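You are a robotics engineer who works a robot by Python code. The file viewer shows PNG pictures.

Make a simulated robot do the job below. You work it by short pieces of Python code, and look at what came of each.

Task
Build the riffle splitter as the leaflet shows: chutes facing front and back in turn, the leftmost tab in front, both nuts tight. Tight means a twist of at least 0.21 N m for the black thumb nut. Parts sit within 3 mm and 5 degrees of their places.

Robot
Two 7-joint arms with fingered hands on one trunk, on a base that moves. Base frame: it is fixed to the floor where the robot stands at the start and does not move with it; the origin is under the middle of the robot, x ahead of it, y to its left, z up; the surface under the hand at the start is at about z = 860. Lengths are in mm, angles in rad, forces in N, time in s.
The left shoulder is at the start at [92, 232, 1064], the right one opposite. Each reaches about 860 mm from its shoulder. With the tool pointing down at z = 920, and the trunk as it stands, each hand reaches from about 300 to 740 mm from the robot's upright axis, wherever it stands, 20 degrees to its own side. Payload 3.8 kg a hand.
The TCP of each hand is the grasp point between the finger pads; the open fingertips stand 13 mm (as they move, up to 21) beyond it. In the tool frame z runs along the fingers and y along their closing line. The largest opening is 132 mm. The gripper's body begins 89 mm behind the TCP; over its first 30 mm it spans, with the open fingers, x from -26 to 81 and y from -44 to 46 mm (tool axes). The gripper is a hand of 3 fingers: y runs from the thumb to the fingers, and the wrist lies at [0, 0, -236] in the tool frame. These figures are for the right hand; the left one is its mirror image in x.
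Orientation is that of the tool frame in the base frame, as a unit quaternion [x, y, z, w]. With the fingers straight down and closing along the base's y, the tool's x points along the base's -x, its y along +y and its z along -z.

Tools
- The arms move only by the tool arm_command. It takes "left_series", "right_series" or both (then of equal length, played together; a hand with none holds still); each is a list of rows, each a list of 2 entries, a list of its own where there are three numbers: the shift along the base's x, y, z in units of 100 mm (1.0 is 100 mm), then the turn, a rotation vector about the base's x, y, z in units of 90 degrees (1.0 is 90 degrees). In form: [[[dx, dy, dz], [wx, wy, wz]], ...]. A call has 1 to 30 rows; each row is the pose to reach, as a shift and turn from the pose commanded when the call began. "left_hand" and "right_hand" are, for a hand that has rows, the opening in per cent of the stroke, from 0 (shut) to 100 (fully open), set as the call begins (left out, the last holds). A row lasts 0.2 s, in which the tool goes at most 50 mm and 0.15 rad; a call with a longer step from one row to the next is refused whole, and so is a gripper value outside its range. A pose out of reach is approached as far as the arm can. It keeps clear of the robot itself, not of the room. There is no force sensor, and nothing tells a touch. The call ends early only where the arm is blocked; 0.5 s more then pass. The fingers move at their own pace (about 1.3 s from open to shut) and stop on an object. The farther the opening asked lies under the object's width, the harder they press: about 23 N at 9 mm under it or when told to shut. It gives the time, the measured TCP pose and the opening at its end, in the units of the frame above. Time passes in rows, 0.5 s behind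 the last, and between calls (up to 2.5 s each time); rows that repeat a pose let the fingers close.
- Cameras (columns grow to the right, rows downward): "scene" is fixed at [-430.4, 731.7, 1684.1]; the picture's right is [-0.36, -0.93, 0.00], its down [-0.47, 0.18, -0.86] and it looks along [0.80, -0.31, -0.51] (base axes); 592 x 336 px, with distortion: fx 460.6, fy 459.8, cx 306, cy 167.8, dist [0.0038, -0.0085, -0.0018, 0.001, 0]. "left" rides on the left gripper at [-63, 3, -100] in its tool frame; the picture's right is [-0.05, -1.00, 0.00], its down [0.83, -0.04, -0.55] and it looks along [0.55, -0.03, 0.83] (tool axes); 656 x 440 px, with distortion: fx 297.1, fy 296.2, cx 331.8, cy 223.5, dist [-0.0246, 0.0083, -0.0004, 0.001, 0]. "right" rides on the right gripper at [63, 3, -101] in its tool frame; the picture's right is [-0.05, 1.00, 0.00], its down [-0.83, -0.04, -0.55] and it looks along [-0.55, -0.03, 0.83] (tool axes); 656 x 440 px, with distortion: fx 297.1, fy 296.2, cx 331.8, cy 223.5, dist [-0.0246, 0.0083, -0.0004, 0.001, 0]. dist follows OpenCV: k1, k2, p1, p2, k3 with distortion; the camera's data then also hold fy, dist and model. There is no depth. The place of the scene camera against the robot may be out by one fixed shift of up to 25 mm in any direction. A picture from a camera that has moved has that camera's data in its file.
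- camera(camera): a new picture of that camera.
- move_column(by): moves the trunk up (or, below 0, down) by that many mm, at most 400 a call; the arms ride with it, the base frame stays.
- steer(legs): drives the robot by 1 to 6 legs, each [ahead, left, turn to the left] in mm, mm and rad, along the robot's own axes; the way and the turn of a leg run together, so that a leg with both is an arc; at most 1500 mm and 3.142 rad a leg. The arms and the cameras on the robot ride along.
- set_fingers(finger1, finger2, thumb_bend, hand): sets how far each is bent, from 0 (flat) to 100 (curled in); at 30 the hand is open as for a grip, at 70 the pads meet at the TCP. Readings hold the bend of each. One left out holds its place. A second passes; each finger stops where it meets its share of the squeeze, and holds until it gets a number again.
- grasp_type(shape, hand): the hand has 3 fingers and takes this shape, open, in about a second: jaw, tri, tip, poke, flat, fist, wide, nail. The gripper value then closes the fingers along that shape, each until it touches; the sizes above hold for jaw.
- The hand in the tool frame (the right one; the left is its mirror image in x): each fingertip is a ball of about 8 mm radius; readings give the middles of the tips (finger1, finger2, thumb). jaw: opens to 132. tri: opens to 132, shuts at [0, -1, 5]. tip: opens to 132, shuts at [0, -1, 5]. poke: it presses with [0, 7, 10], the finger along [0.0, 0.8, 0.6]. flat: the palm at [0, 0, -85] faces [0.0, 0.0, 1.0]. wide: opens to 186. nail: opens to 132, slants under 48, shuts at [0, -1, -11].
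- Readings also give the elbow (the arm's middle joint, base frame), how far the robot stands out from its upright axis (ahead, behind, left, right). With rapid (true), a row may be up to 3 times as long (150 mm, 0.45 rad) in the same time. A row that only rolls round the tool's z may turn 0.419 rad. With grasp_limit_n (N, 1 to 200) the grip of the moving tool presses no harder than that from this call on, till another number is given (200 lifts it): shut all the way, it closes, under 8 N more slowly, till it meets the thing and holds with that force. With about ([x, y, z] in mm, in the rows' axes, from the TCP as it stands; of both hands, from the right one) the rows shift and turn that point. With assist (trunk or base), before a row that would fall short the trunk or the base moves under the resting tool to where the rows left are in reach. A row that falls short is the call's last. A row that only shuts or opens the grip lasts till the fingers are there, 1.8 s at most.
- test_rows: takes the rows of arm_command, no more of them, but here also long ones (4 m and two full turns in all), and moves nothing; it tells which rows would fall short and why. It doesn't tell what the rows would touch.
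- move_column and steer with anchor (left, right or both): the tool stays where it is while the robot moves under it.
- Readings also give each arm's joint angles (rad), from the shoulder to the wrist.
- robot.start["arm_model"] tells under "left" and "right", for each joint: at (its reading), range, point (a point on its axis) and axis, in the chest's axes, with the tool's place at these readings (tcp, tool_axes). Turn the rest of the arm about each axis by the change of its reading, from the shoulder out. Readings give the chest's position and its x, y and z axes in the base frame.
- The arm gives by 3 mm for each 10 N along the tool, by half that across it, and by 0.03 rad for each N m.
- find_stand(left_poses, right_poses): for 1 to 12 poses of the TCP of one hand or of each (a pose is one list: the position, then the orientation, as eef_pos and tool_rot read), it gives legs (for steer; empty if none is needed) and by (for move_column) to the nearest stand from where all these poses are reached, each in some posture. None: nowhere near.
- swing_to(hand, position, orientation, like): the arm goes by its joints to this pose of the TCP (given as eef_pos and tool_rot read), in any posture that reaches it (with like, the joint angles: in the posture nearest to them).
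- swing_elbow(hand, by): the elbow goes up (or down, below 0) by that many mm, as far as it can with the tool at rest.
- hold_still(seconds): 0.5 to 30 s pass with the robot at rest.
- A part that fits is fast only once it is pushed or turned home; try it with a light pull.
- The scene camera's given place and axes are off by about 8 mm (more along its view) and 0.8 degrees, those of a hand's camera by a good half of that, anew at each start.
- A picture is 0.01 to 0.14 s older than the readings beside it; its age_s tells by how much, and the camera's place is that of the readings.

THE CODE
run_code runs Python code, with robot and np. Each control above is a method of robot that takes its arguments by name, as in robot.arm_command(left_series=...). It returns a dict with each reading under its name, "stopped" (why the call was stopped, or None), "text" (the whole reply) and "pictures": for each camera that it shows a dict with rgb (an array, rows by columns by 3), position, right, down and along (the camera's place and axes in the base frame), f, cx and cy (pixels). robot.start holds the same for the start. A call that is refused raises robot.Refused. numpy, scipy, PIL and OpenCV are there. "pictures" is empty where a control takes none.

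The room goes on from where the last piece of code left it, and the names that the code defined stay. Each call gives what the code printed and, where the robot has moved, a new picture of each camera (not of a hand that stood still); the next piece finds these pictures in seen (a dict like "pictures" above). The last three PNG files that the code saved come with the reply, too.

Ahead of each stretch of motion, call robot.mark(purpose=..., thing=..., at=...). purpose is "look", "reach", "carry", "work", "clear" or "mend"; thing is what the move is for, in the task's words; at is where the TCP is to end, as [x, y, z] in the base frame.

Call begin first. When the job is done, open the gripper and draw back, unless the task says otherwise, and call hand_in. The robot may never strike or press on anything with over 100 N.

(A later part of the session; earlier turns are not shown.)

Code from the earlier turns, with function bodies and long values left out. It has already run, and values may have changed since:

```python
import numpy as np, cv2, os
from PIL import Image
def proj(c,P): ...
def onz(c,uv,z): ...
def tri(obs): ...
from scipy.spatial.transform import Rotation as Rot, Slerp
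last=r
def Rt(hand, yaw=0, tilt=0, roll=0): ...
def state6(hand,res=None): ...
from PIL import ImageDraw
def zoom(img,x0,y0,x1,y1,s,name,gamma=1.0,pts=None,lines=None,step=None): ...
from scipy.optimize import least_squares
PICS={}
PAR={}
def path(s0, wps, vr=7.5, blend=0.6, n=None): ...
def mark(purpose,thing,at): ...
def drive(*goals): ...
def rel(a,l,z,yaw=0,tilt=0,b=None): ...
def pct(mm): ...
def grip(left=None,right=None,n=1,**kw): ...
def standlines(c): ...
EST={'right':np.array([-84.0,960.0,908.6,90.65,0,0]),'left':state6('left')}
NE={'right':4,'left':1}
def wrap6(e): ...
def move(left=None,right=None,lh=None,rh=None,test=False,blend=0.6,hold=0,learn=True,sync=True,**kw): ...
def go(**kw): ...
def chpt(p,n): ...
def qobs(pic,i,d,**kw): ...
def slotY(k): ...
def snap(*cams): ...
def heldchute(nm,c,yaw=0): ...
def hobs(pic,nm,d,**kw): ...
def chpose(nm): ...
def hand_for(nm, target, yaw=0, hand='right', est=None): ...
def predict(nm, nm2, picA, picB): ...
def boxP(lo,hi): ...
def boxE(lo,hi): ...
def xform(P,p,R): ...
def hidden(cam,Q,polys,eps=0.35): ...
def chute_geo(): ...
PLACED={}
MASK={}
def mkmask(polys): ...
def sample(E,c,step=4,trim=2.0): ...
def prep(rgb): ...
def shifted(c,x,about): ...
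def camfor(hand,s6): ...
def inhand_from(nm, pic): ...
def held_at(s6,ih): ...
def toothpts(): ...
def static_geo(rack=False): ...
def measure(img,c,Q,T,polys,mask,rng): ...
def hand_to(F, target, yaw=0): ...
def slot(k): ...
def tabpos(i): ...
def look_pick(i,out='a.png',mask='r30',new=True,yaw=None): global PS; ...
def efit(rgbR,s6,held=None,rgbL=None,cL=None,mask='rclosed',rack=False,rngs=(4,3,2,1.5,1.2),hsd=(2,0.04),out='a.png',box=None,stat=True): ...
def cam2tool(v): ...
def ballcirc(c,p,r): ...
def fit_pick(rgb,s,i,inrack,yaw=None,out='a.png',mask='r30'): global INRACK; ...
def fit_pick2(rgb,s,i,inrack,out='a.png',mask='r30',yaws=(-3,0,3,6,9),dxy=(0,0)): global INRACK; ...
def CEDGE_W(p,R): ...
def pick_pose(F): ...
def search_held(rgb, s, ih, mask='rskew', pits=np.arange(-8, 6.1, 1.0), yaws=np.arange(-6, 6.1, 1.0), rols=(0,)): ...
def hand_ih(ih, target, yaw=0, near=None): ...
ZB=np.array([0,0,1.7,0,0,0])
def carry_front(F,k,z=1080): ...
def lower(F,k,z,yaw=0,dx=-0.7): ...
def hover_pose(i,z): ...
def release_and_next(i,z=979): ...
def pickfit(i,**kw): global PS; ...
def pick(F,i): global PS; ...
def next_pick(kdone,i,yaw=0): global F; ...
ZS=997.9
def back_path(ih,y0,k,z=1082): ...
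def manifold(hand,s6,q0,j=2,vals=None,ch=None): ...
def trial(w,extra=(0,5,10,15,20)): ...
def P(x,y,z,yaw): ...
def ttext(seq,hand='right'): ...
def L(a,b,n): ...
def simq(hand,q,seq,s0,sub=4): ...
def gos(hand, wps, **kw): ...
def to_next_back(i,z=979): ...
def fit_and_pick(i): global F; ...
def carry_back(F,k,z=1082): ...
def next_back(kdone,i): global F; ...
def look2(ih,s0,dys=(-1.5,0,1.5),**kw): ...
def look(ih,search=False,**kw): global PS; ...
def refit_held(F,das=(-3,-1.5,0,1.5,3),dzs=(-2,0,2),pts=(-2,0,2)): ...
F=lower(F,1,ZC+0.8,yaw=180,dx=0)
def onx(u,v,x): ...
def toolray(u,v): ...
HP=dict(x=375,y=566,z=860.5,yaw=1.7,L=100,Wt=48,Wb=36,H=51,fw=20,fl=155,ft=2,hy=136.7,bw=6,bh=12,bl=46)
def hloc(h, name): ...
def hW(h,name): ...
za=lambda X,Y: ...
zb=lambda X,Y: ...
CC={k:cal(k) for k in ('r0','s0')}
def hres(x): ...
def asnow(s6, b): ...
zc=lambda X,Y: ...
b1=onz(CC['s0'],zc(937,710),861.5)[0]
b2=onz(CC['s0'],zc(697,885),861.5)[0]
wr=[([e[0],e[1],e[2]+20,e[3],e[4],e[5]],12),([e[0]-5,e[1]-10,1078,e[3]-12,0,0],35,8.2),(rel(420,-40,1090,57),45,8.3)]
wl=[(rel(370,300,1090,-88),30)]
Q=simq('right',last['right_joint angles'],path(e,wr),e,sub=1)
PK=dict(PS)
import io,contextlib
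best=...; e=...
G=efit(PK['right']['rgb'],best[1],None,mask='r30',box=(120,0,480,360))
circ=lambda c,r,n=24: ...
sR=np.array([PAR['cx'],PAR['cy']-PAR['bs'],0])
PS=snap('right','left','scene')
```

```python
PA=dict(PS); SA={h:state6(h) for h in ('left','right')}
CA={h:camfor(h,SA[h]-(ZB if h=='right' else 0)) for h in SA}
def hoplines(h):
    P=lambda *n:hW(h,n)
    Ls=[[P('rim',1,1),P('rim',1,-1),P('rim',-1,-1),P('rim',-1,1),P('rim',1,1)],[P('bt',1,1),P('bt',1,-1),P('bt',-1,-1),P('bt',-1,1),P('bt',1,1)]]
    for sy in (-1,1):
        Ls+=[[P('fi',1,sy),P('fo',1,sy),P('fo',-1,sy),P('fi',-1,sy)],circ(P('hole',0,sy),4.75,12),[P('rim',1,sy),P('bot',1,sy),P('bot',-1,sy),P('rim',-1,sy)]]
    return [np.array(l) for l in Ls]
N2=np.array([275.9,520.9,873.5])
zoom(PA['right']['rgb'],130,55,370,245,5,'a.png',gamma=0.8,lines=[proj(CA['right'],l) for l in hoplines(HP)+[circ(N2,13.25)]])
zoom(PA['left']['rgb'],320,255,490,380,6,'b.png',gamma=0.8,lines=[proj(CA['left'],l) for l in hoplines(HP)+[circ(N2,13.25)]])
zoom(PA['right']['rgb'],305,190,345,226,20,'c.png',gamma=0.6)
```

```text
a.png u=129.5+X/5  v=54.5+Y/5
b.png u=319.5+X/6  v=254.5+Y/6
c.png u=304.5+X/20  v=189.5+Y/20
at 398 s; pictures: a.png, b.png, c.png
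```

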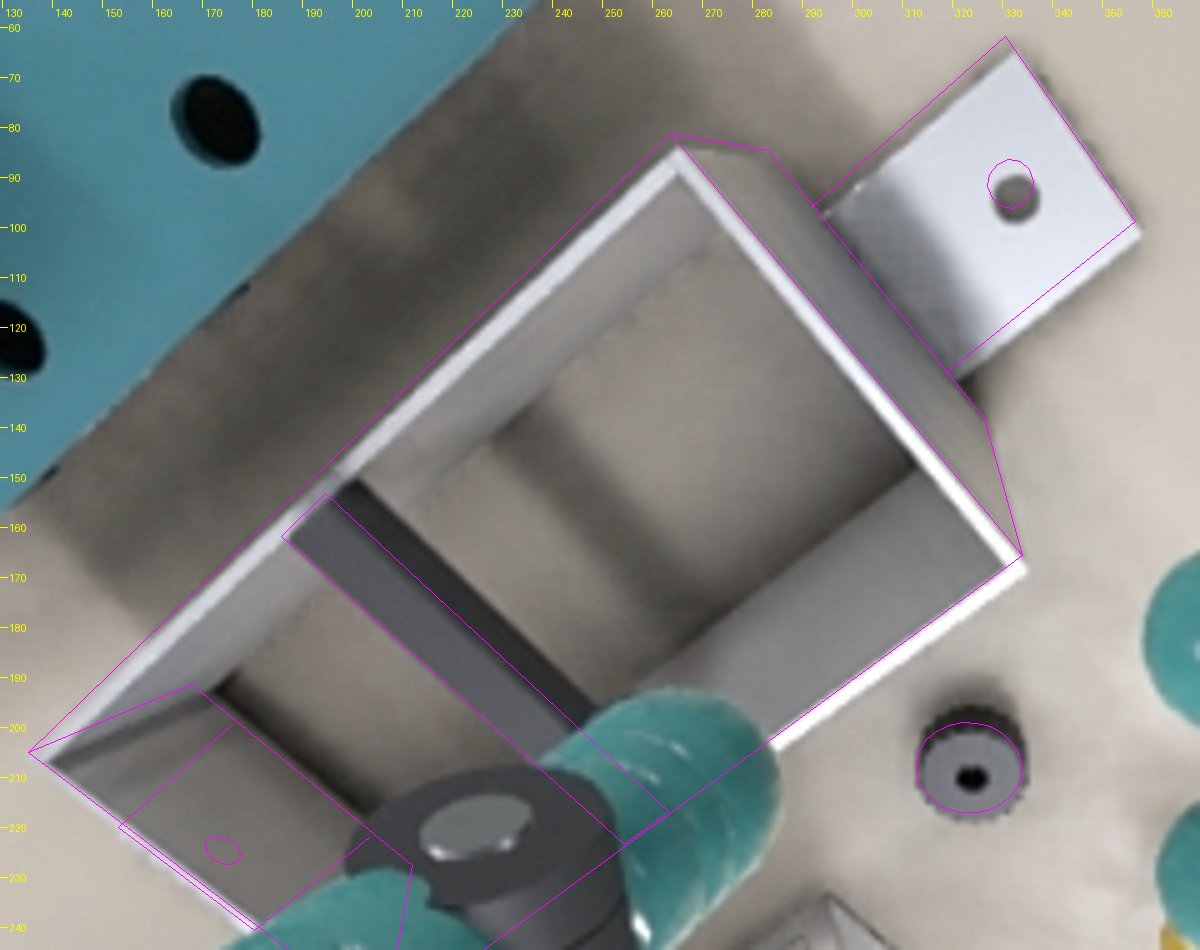

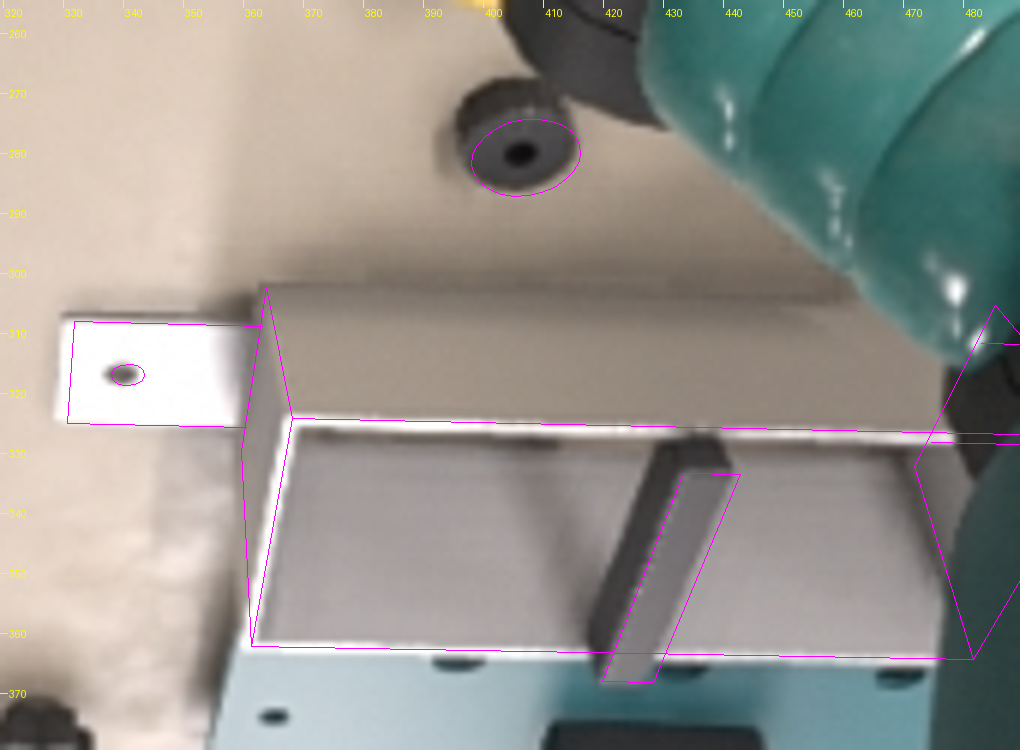

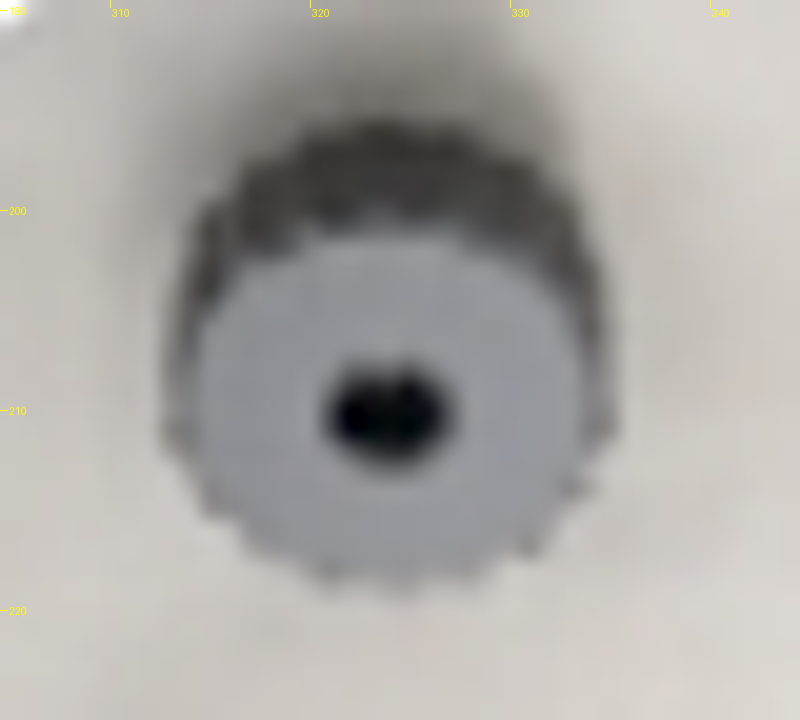

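```python
a=onz(CA['right'],(323.8,210.3),873.5)[0]; b=onz(CA['left'],(406.1,280),873.5)[0]; print(a,b)
N2=a.copy()
YN=147
def nutpose(hand,c,z,yaw,off=(0,-1.9)):
    R=Rt(hand,yaw,0,0); p=np.r_[c[:2],0]-R@[off[0],off[1],0]; return np.r_[p[:2],z,yaw,0,0]
EST['right']=SA['right']-ZB
g=nutpose('right',N2,908,YN)
go(right=[(np.r_[g[0]+6,g[1]-8,985,YN,0,0],45),(g,28)],rh=pct(38),learn=False)
PS=snap('right','left')
s=EST['right']+wrap6(state6('right')-ZB-EST['right'])*0.5; c=camfor('right',s)
zoom(PS['right']['rgb'],260,110,400,230,8,'a.png',gamma=0.7,lines=[proj(c,circ(N2,13.25)),proj(c,circ(N2-[0,0,13],13.25)),proj(c,circ(N2,4))])
print(s,last['right_fingertips'])
```

```text
[273.1 522.2 873.5] [274.2 518.9 873.5]
right 8 rows est [272.1 520.6 908.  147.    0.    0. ] reading off [-1.3  0.7  1.1  0.3  0.  -0.2] open 39.8 t 399.7
a.png u=259.5+X/8  v=109.5+Y/8
[271.4 521.  907.7 147.1   0.   -0.1] [[12.2, 26.9, 5.3], [-12.5, 27.6, 5.2], [-0.7, -26.7, 3.5]]
at 400 s; pictures: scene, right, a.png
```

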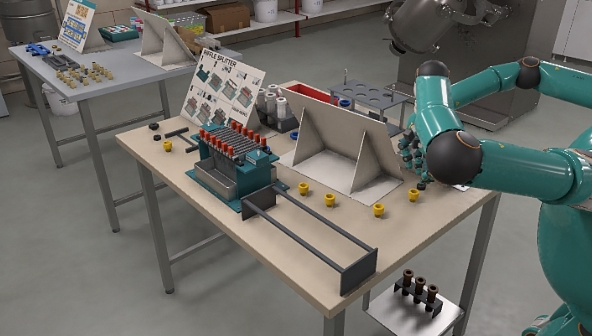

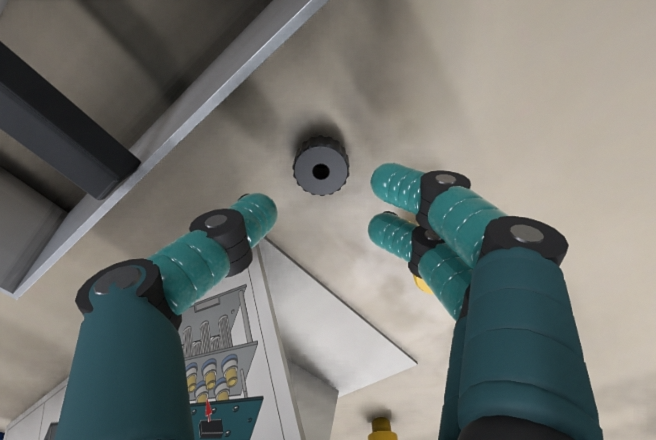

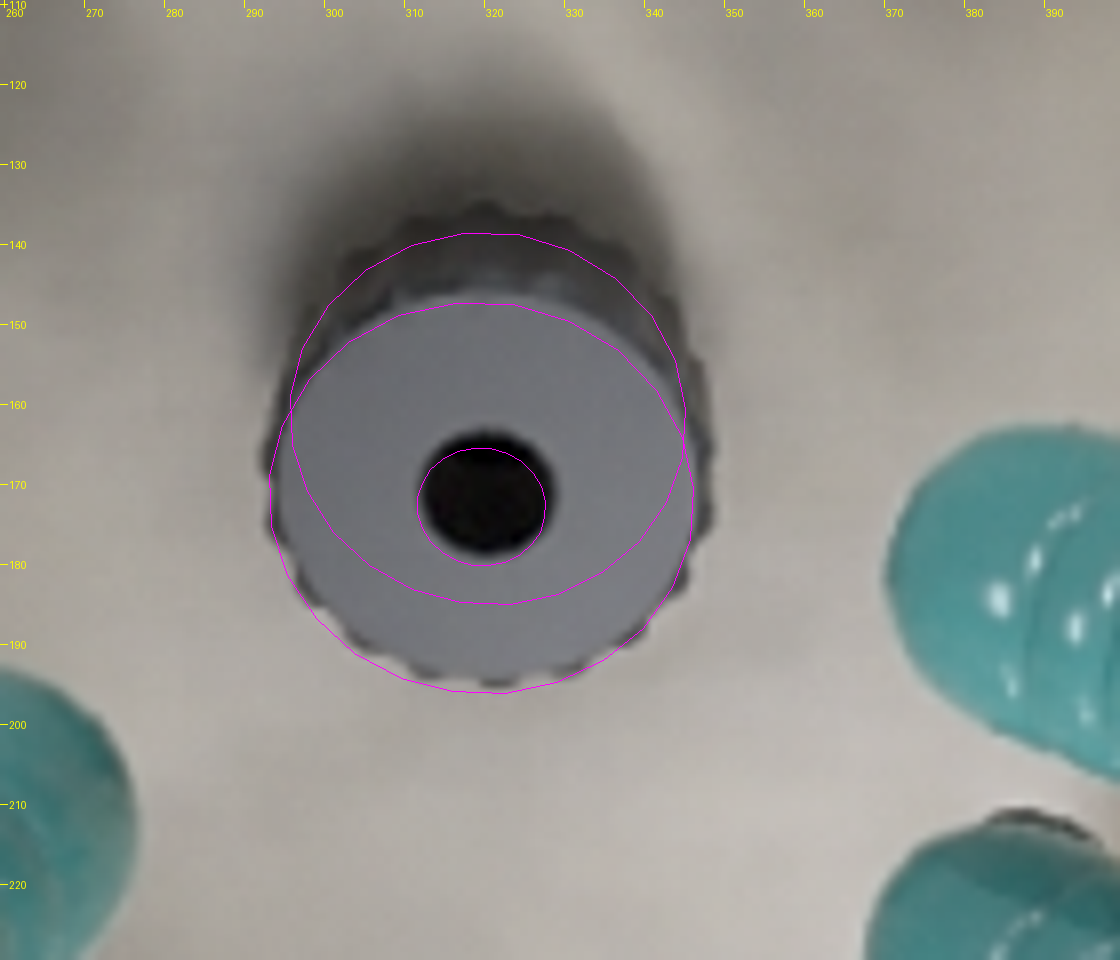

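```python
PB=dict(PS); SB=s.copy(); CB=c
print('nut now',onz(c,(320.5,171.2),873.5), 'by two views',tri([CA['right'],c],[(323.8,210.3),(320.5,171.2)]) if True else '')
h2=dict(HP); h2['x']-=2.8; h2['y']+=0.5
zoom(PS['right']['rgb'],0,0,360,330,3,'a.png',gamma=0.7,lines=[proj(c,np.array(L(l[i],l[i+1],20))) for l in hoplines(h2)[:2] for i in range(4) if np.dot(l[i]-c['position'],c['along'])>30 and np.dot(l[i+1]-c['position'],c['along'])>30]+[proj(c,np.array(L(b1+[-2.8,0.5,0],b2+[-2.8,0.5,0],10)))])
```

```text
Traceback (most recent call last):
  File "code163", line 2, in <module>
    print('nut now',onz(c,(320.5,171.2),873.5), 'by two views',tri([CA['right'],c],[(323.8,210.3),(320.5,171.2)]) if True else '')
                                                               ~~~^^^^^^^^^^^^^^^^^^^^^^^^^^^^^^^^^^^^^^^^^^^^^^^
TypeError: tri() takes 1 positional argument but 2 were given
at 400 s; pictures: none, as the robot has not moved
```

```python
print('nut now',onz(c,(320.5,171.2),873.5), 'by two views',tri([(CA['right'],(323.8,210.3)),(c,(320.5,171.2))]))
h2=dict(HP); h2['x']-=2.8; h2['y']+=0.5
zoom(PS['right']['rgb'],0,0,440,400,3,'a.png',gamma=0.7,lines=[proj(c,np.array(L(l[i],l[i+1],20))) for l in hoplines(h2)[:2] for i in range(4) if np.dot(l[i]-c['position'],c['along'])>30 and np.dot(l[i+1]-c['position'],c['along'])>30]+[proj(c,np.array(L(b1+[-2.8,0.5,0],b2+[-2.8,0.5,0],10)))])
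```

```text
nut now [[273.6 521.3 873.5]] by two views (array([275.6, 519.9, 879.1]), [array([0.1, 0. ]), array([-0.5,  0. ])])
a.png u=-0.5+X/3  v=-0.5+Y/3
at 400 s; pictures: a.png
```

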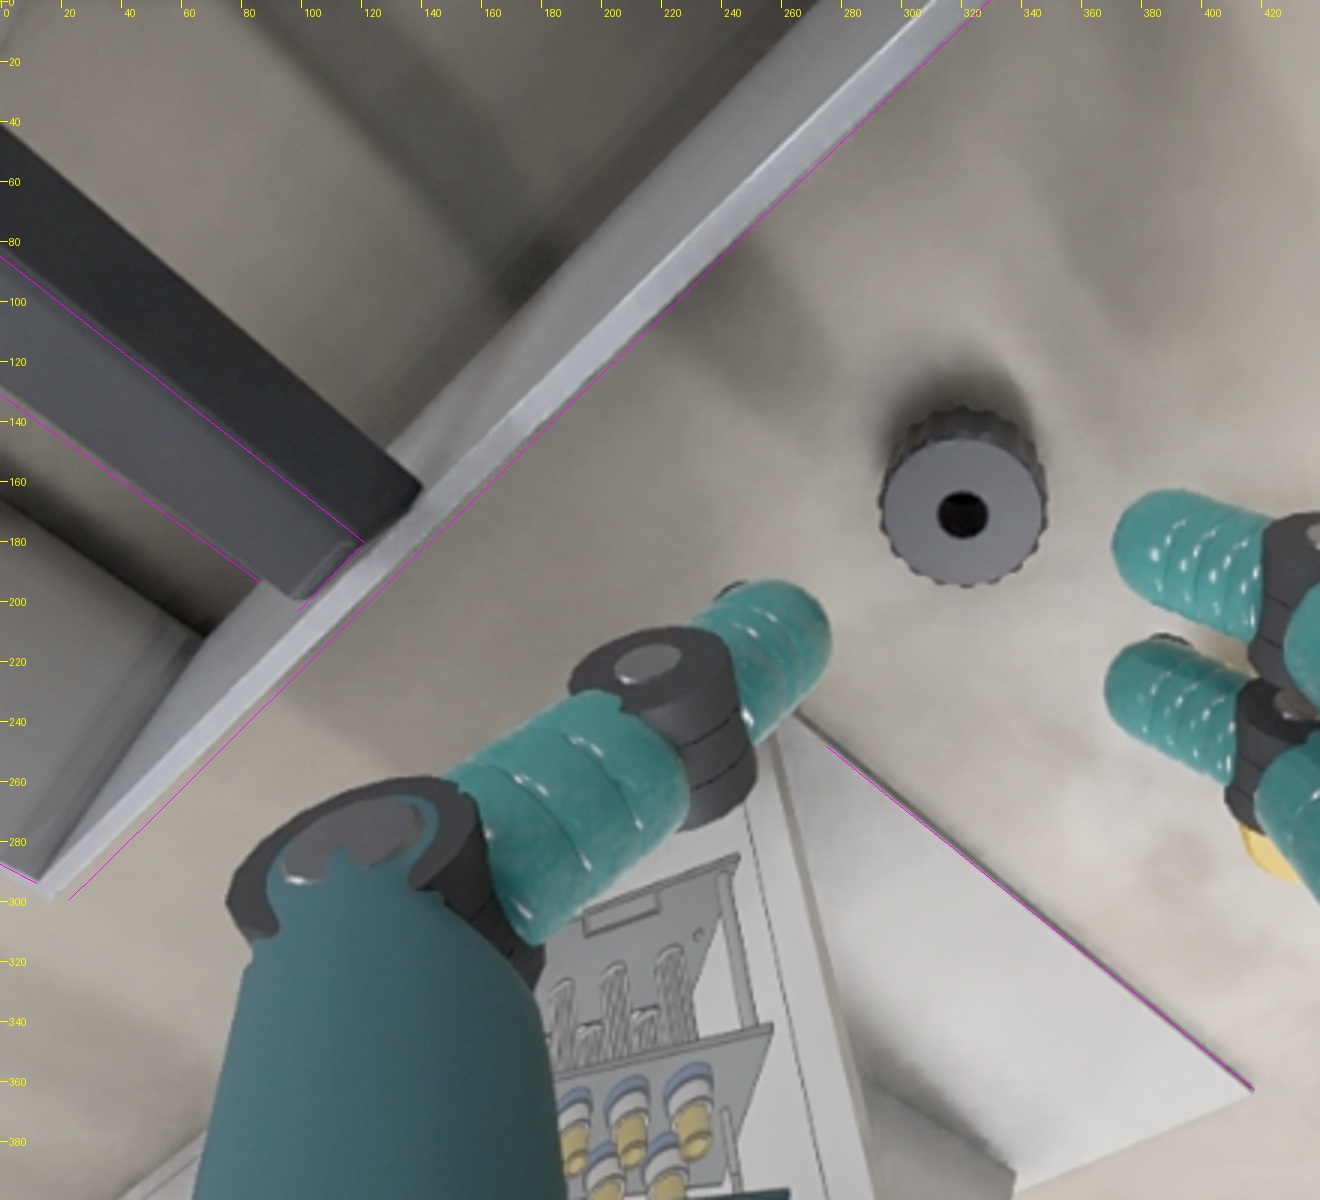

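```python
N2=np.array([273.6,521.3,873.5]); EST['right']=SB.copy()
g=nutpose('right',N2,875.8,YN)
mark('reach','thumb nut',g)
go(right=[(g,11)],learn=False)
grip(right=0,n=4,grasp_limit_n=12)
PS=snap('right','left')
s=EST['right']+wrap6(state6('right')-ZB-EST['right'])*0.4; c=camfor('right',s)
zoom(PS['right']['rgb'],240,140,420,280,7,'a.png',gamma=0.7,lines=[proj(c,circ(N2,13)),proj(c,circ(N2-[0,0,13],13.9)),proj(c,circ(N2,4.25))])
zoom(PS['left']['rgb'],360,235,460,315,10,'b.png',gamma=0.7)
```

```text
right 5 rows est [272.6 519.7 875.8 147.    0.    0. ] reading off [ 0.1 -0.1  1.2 -0.2 -0.1 -0.1] open 39.8 t 401.0
right [272.7 519.5 877.4 146.8   0.   -0.2] open 22.0 [[12.4, 19.7, 5.6], [-12.2, 16.1, 5.3], [-0.2, -17.8, 2.5]] None t 403.1
a.png u=239.5+X/7  v=139.5+Y/7
b.png u=359.5+X/10  v=234.5+Y/10
at 403 s; pictures: scene, right, a.png, b.png
```

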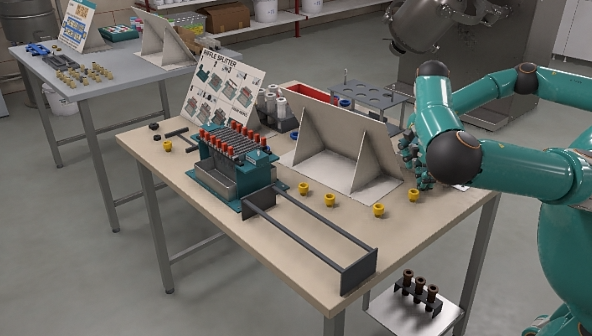

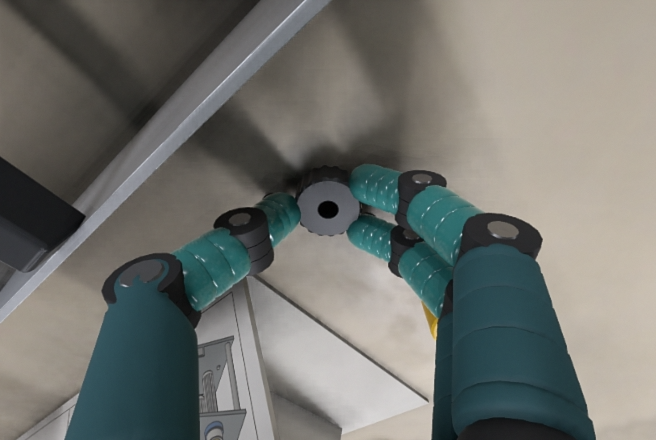

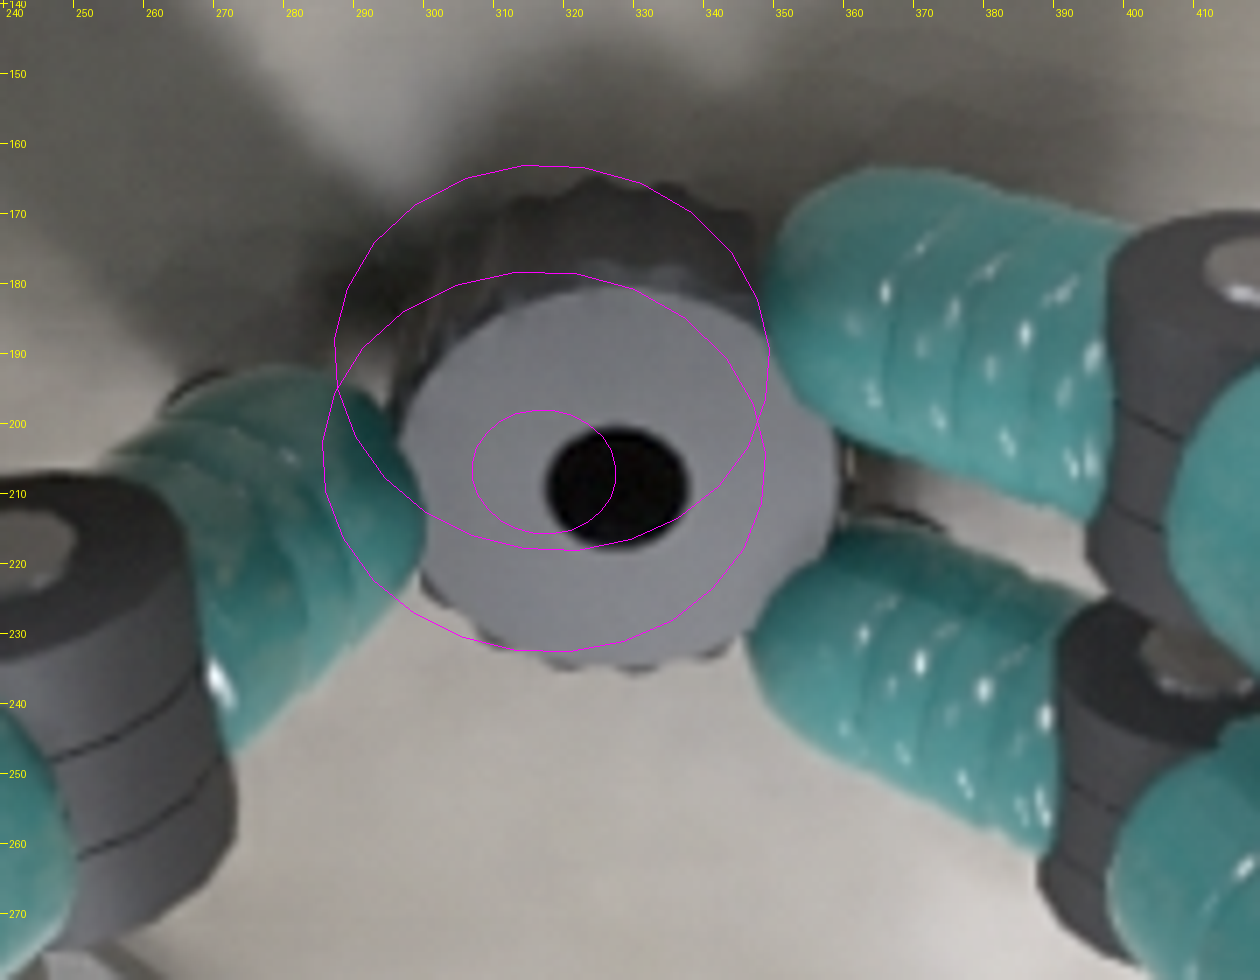

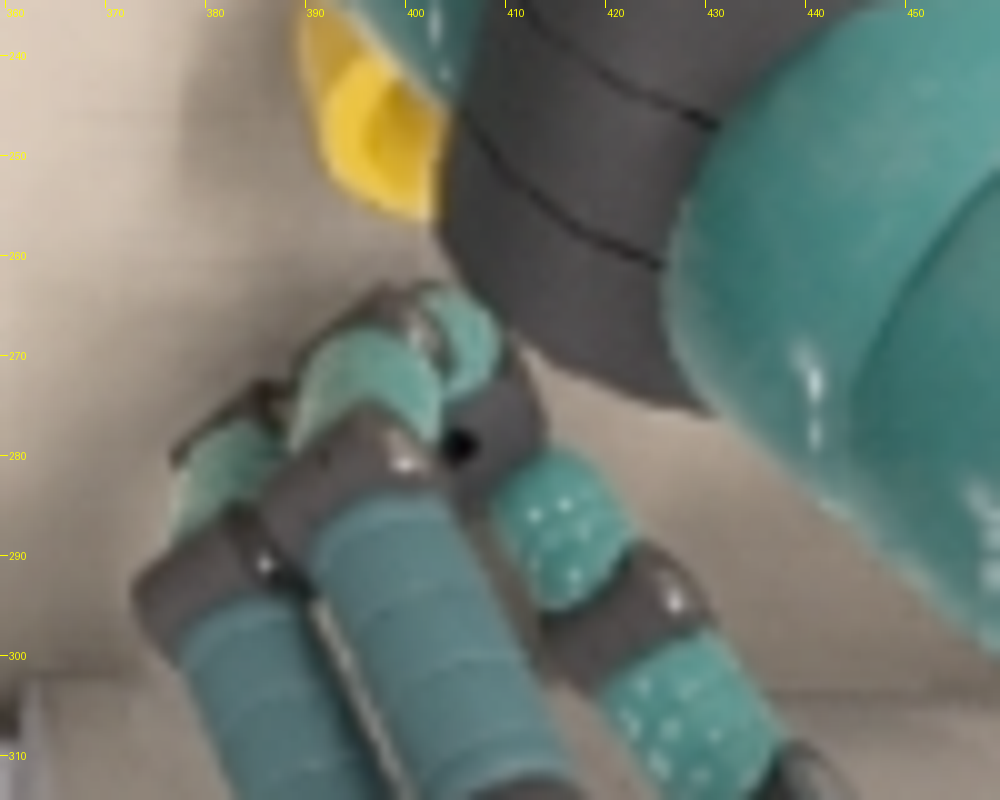

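```python
PN0=PS['right']['rgb'].copy()
e=EST['right'].copy()
mark('carry','thumb nut, to the right stud',[PAR['cx'],PAR['cy']-PAR['bs'],1045])
go(right=[(e+[0,0,16,0,0,0],8),(e+[-2,-2,70,0,0,0],20)],learn=False)
PS=snap('right','left'); print(last['right_fingertips'])
zoom(PS['right']['rgb'],240,140,420,280,7,'a.png',gamma=0.7)
zoom(PS['left']['rgb'],370,280,470,360,10,'b.png',gamma=0.7)
```

```text
right 6 rows est [270.6 517.7 945.8 147.    0.    0. ] reading off [-1.1  0.3  3.2 -0.2  0.  -0.2] open 21.0 t 404.7
[[12.6, 17.6, 4.9], [-12.2, 16.1, 5.3], [-0.2, -17.8, 2.5]]
a.png u=239.5+X/7  v=139.5+Y/7
b.png u=369.5+X/10  v=279.5+Y/10
at 405 s; pictures: scene, right, a.png, b.png
```

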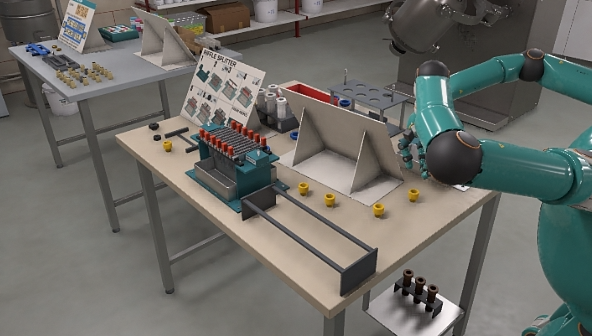

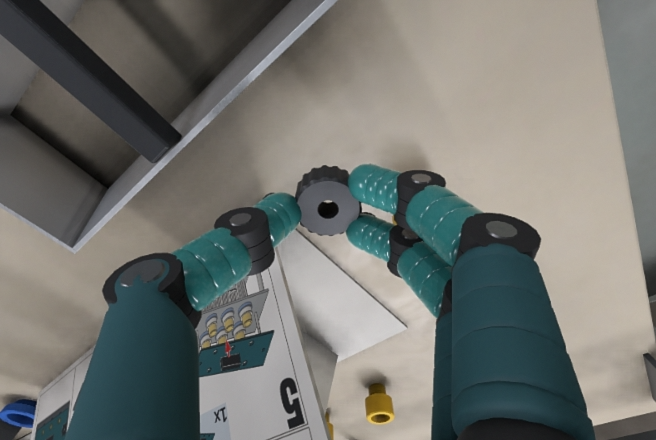

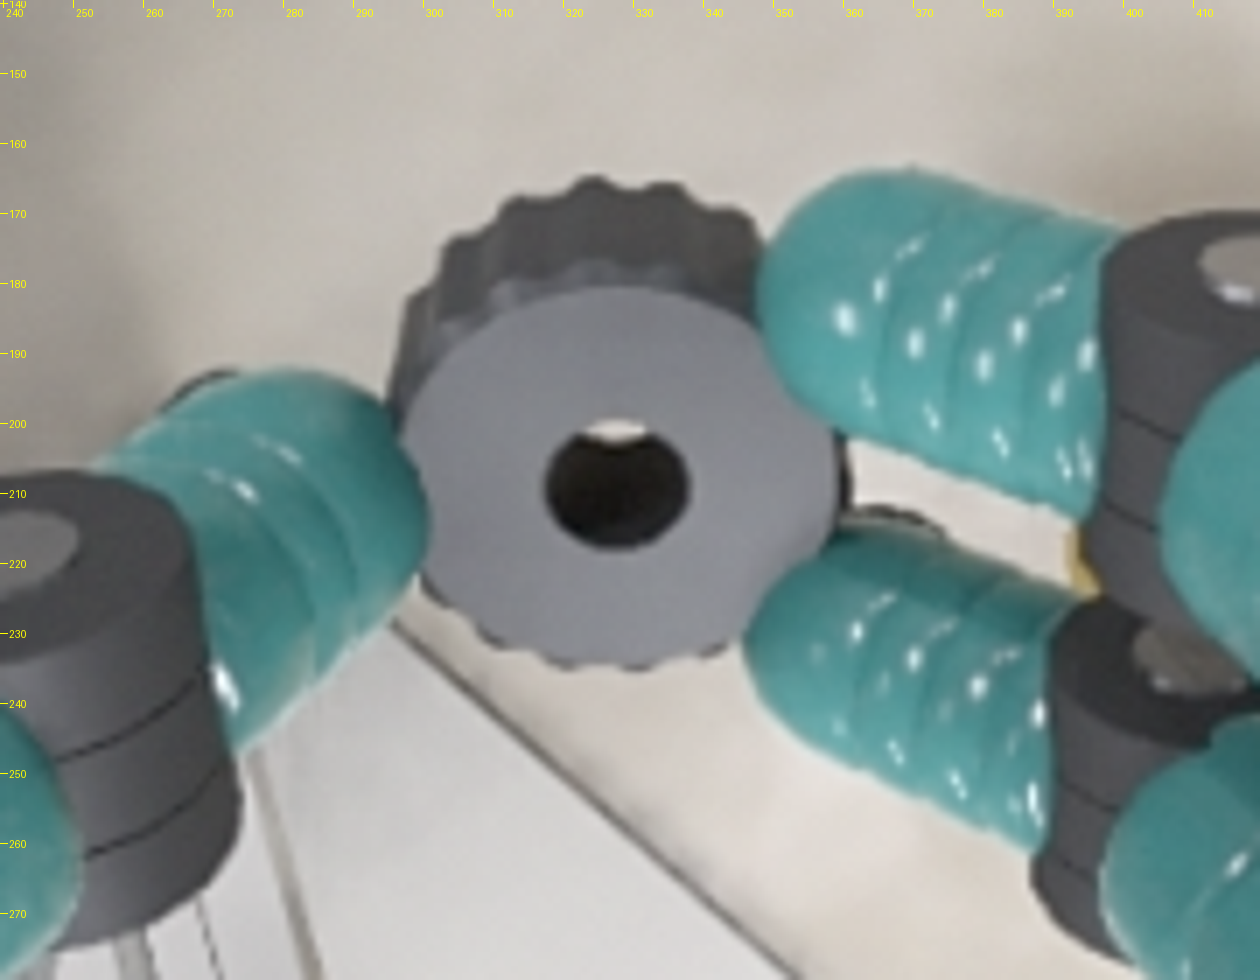

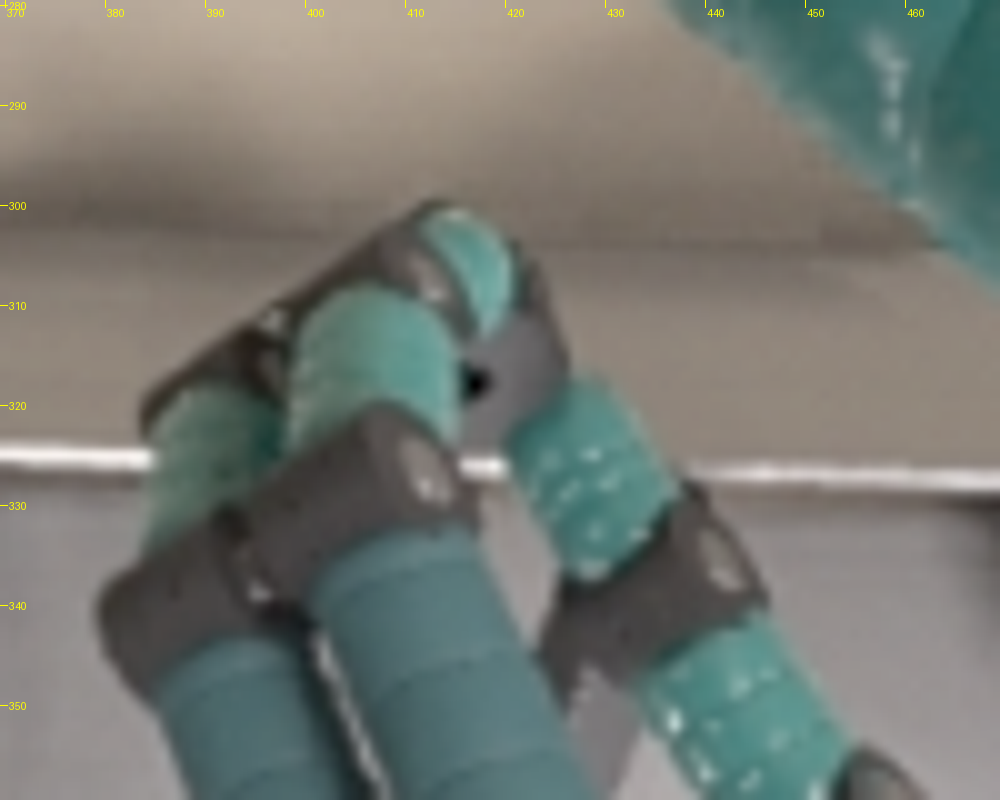

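```python
PN1=PS['right']['rgb'].copy()
e=EST['right'].copy(); hx,hy=HP['x']-2.2,HP['y']
mark('reach','hopper',[hx,hy,925])
wr=[([e[0]+15,e[1]-15,1010,150,0,0],30),([590,410,1090,180,0,0],45)]
wl=[([110,425,1090,2,0,0],22),([hx-8,hy-5,1085,2.1,0,0],40),([hx,hy,1040,2.1,0,0],30)]
sr=path(EST['right'],wr); sl=path(EST['left'],wl); print(len(sr),len(sl)); sr=sr+[sr[-1]]*(len(sl)-len(sr))
print('least distance',min(np.linalg.norm(a[:2]-b[:2]) for a,b in zip(sr,sl)))
go(right=wr,left=wl,sync=False)
PS=snap('right','left'); SC1=EST['left'].copy(); PC1=dict(PS); c=camfor('left',SC1)
h2=dict(HP); h2['x']-=2.2
zoom(PS['left']['rgb'],150,20,510,200,4,'a.png',gamma=0.8,lines=[proj(c,l) for l in hoplines(h2)])
```

```text
11 14
least distance 231.5465112470217
left 14 rows est [ 372.   569.  1039.6    2.     0.    -0. ] reading off [ 0.6 -0.7 -0.8 -0.2  0.1 -0.1] open 35.9 t 408.0
right 14 rows est [ 589.4  409.7 1091.5  180.    -0.1    0. ] reading off [-1.1 -0.5  2.9  0.1 -0.2  0. ] open 21.0 t 408.0
a.png u=149.5+X/4  v=19.5+Y/4
at 408 s; pictures: scene, right, left, a.png
```

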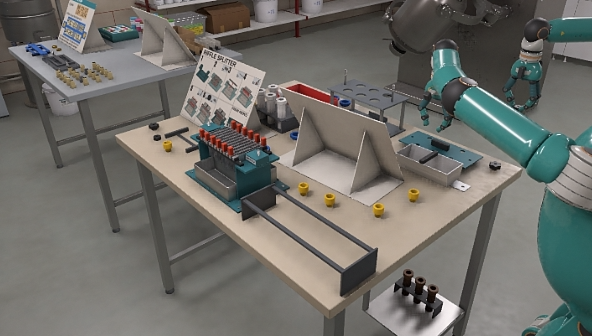

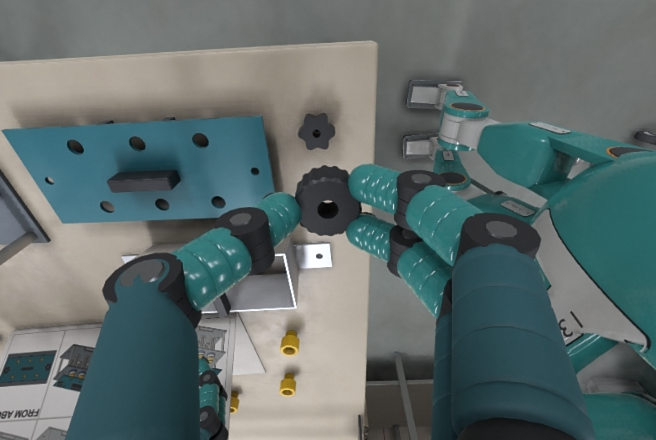

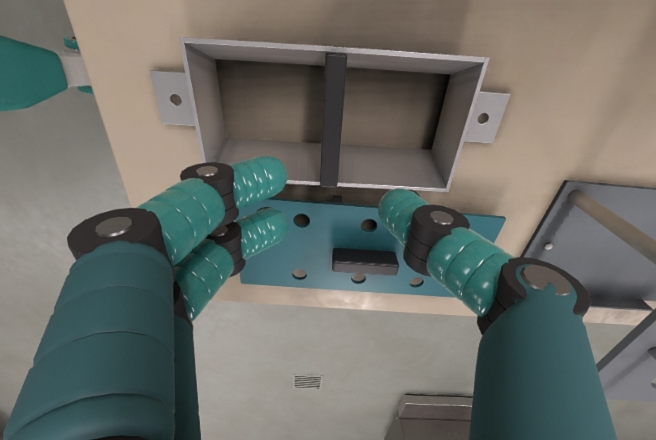

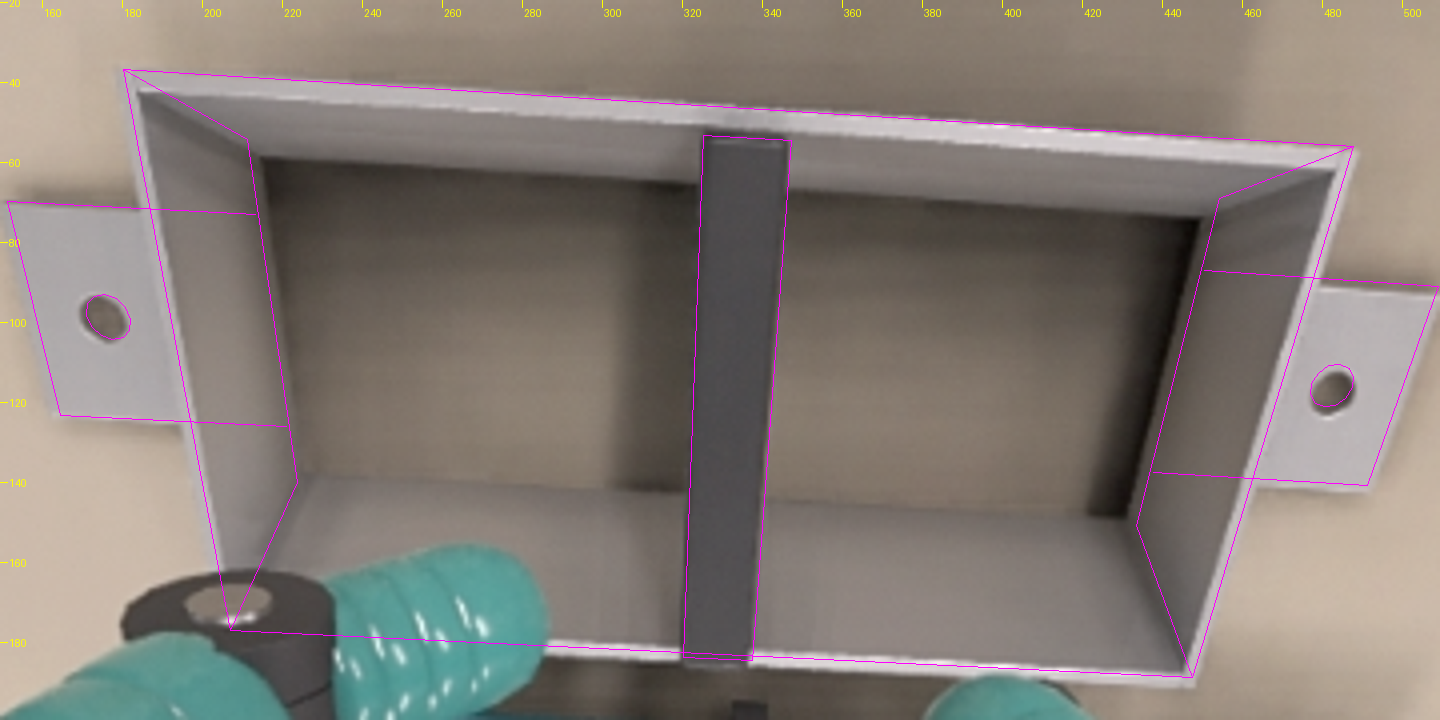

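```python
HD=dict(L=101.3,Wt=49.8,Wb=35.7,H=53,fw=22.3,fl=153,ft=2,hy=136.25,hr=4.9,bw=6.9,bh=11,bl=46,b0=-2,tw=3.2,te=2.5)
def hop_geo(h):
    E=[];A=lambda a,b,t:E.append((np.array(a,float),np.array(b,float),t))
    L_,Wt,Wb,H,tw,te=h['L'],h['Wt'],h['Wb'],h['H'],h['tw'],h['te']
    for s in (-1,1):
        for q in (-1,1):
            A([s*Wt,0,H],[s*Wt,q*L_,H],'rimS'); A([s*(Wt-tw),q*8,H],[s*(Wt-tw),q*(L_-te),H],'rimSi')
            A([s*(Wb-tw),0,0],[s*(Wb-tw),q*(L_-te),0],'botSi'); A([s*Wb,0,0],[s*Wb,q*L_,0],'botS')
            A([s*Wt,q*L_,H],[s*Wb,q*L_,0],'corner'); A([s*h['fw'],q*L_,h['ft']],[s*h['fw'],q*h['fl'],h['ft']],'flS')
            A([q*h['bl'],s*h['bw'],H+h['bh']],[0,s*h['bw'],H+h['bh']],'bar'); A([q*(h['bl']-2),s*h['bw'],H+h['b0']],[0,s*h['bw'],H+h['b0']],'barB')
        A([-Wt,s*L_,H],[Wt,s*L_,H],'rimE'); A([-Wt+tw,s*(L_-te),H],[Wt-tw,s*(L_-te),H],'rimEi'); A([-Wb+tw,s*(L_-te),0],[Wb-tw,s*(L_-te),0],'botEi')
        A([-h['fw'],s*h['fl'],h['ft']],[h['fw'],s*h['fl'],h['ft']],'flE'); A([s*h['bl'],-h['bw'],H+h['bh']],[s*h['bl'],h['bw'],H+h['bh']],'barE')
        cc=circ([0,s*h['hy'],h['ft']],h['hr']/np.cos(np.pi/12),12)
        for a,b in zip(cc[:-1],cc[1:]): A(a,b,'hole')
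    k=(Wt-Wb)/H; nn=np.hypot(1,k); P=[]
    for s in (-1,1):
        P.append((np.array([[s/nn,0,-k/nn],[-s/nn,0,k/nn],[0,1,0],[0,-1,0],[0,0,1],[0,0,-1.]]),np.array([Wb/nn,-(Wb-tw)/nn,L_,L_,H,0])))
        P.append((np.array([[1/nn,0,-k/nn],[-1/nn,0,-k/nn],[0,s,0],[0,-s,0],[0,0,1],[0,0,-1.]]),np.array([Wb/nn,Wb/nn,L_,-(L_-te),H,0])))
        P.append(boxP([-h['fw'],min(s*L_,s*h['fl']),0],[h['fw'],max(s*L_,s*h['fl']),h['ft']]))
    P.append(boxP([-h['bl'],-h['bw'],H+h['b0']],[h['bl'],h['bw'],H+h['bh']]))
    return E,P
def esample(E,c,step=4):
    idx=[]
    for i,(a,b,t) in enumerate(E):
        L_=np.linalg.norm(b-a); n=int(np.clip(L_*297/np.linalg.norm((a+b)/2-c['position'])/step,1,30)); tr=min(2.0/L_,0.3)
        idx+=[(i,u) for u in np.linspace(tr,1-tr,n+2)[1:-1]]
    return np.array([i for i,u in idx]),np.array([u for i,u in idx])
def epts(E,idx):
    A=np.array([e[0] for e in E])[idx[0]]; B=np.array([e[1] for e in E])[idx[0]]; d=B-A
    return A+d*idx[1][:,None],d/np.linalg.norm(d,axis=1)[:,None]
def fmask(rgb,grow=5):
    # the robot's own fingers: teal or dark blobs that reach the lower corners
    return None
MASK['l36']=mkmask([[(0,440),(30,290),(62,225),(150,190),(178,158),(230,158),(270,150),(292,165),(292,235),(250,262),(235,285),(198,330),(204,440)],
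                    [(465,440),(472,322),(425,285),(400,255),(374,215),(380,183),(420,183),(470,208),(510,250),(575,262),(595,300),(628,440)]])
MASK['none']=np.zeros((440,656),np.uint8)
MASK['r38']=cv2.dilate(MASK['r30'],np.ones((5,25),np.uint8))
m0=np.zeros((440,656),np.uint8); m0[:,465:]=1; MASK['r0']=m0
def xf(E,p,R): return [(p+R@a,p+R@b,t) for a,b,t in E]
def fit_hop_table(views,h,pose0,free_dims,rngs=(4,3,2,1.5,1.2)):
    # views: (rgb,camera,mask); the hopper stands on the table; each camera may be a little off
    keys=list(free_dims); n=len(keys); x=np.r_[[h[k] for k in keys],pose0,np.zeros(6*len(views))]; x0=x.copy()
    sd=np.r_[[1.5]*n,5,5,2,np.tile([1.5,1.5,1.2,.004,.004,.004],len(views))]
    for k,v in (('hy',0.2),('ft',0.4)):
        if k in keys: sd[keys.index(k)]=v
    Is=[prep(v[0]) for v in views]
    def un(x):
        hh=dict(h); hh.update(zip(keys,x)); p=np.array([x[n],x[n+1],860.5]); R=Rot.from_euler('z',x[n+2],degrees=True).as_matrix()
        E,P=hop_geo(hh); return hh,xf(E,p,R),[xform(q,p,R) for q in P],[shifted(v[1],x[n+3+6*i:n+9+6*i],v[1]['position']) for i,v in enumerate(views)]
    hh,E,P,cs=un(x); IDX=[esample(E,c) for c in cs]
    for rng in rngs:
        hh,E,P,cs=un(x); M=[measure(I,c,*epts(E,ix),P,MASK[v[2]],rng) for I,c,ix,v in zip(Is,cs,IDX,views)]
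        def res(x,split=False):
            hh,E,P,cs=un(x); o=[]
            for c,ix,(ok,uv,nr,w) in zip(cs,IDX,M):
                e=((proj(c,epts(E,ix)[0][ok])-uv[ok])*nr[ok]).sum(1); t=0.25*rng+0.2
                o.append(e if split else w[ok]*np.sign(e)*np.sqrt(np.log1p((e/t)**2))*t)
            return o if split else np.concatenate(o+[(x-x0)/sd])
        s=least_squares(res,x,x_scale=sd); x=s.x
    hh,E,P,cs=un(x); print([(len(e),round(float(np.median(np.abs(e))),2)) for e in res(x,True)])
    return hh,x[n:n+3],x[n+3:].reshape(-1,6),cs,[proj(c,epts(E,ix)[0][m[0]]) for c,ix,m in zip(cs,IDX,M)]
def dots(rgb,uvs,box,sc,name,gamma=0.7):
    x0,y0,x1,y1=box; a=(255*(rgb[y0:y1,x0:x1]/255.)**gamma).astype(np.uint8)
    im=Image.fromarray(a).resize(((x1-x0)*sc,(y1-y0)*sc),Image.BICUBIC); d=ImageDraw.Draw(im)
    for uv,col in uvs:
        for u,v in uv:
            X,Y=(u-x0+.5)*sc,(v-y0+.5)*sc; d.rectangle([X-1,Y-1,X,Y],fill=col)
    im.save(name)
c_r0=dict(CC['r0']); c_r0['position']=c_r0['position']+[-2.4,0,0]
views=[(PC1['left']['rgb'],camfor('left',SC1),'l36'),(PA['right']['rgb'],CA['right'],'r30'),(PB['right']['rgb'],CB,'r38'),(PICS['r0'][1]['rgb'],c_r0,'r0')]
HD,hp,dc,cs,uvs=fit_hop_table(views,HD,[371.7,569.3,2.1],list(HD))
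print({k:round(float(v),2) for k,v in HD.items()},hp); print(np.c_[dc[:,:3],np.degrees(dc[:,3:])])
dots(views[0][0],[(uvs[0],(255,0,255))],(140,20,520,200),4,'a.png'); dots(views[1][0],[(uvs[1],(255,0,255))],(130,55,370,245),5,'b.png'); dots(views[2][0],[(uvs[2],(255,0,255))],(0,0,340,310),3,'c.png')
```

```text
[(488, 0.14), (321, 0.13), (230, 0.1), (349, 0.13)]
{'L': 98.86, 'Wt': 50.04, 'Wb': 36.31, 'H': 53.44, 'fw': 22.05, 'fl': 150.68, 'ft': 2.56, 'hy': 136.35, 'hr': 4.54, 'bw': 6.88, 'bh': 11.31, 'bl': 47.27, 'b0': -1.51, 'tw': 3.09, 'te': 0.07} [372.1 567.    1.8]
[[ 0.  -1.1  0.1 -0.2  0.1 -0.1]
 [ 0.7  0.8 -0.5 -0.3  0.1 -0. ]
 [-0.5 -0.3  0.4 -0.1 -0.1  0.2]
 [-0.3  0.8  0.1 -0.2  0.  -0.1]]
at 408 s; pictures: a.png, b.png, c.png
```

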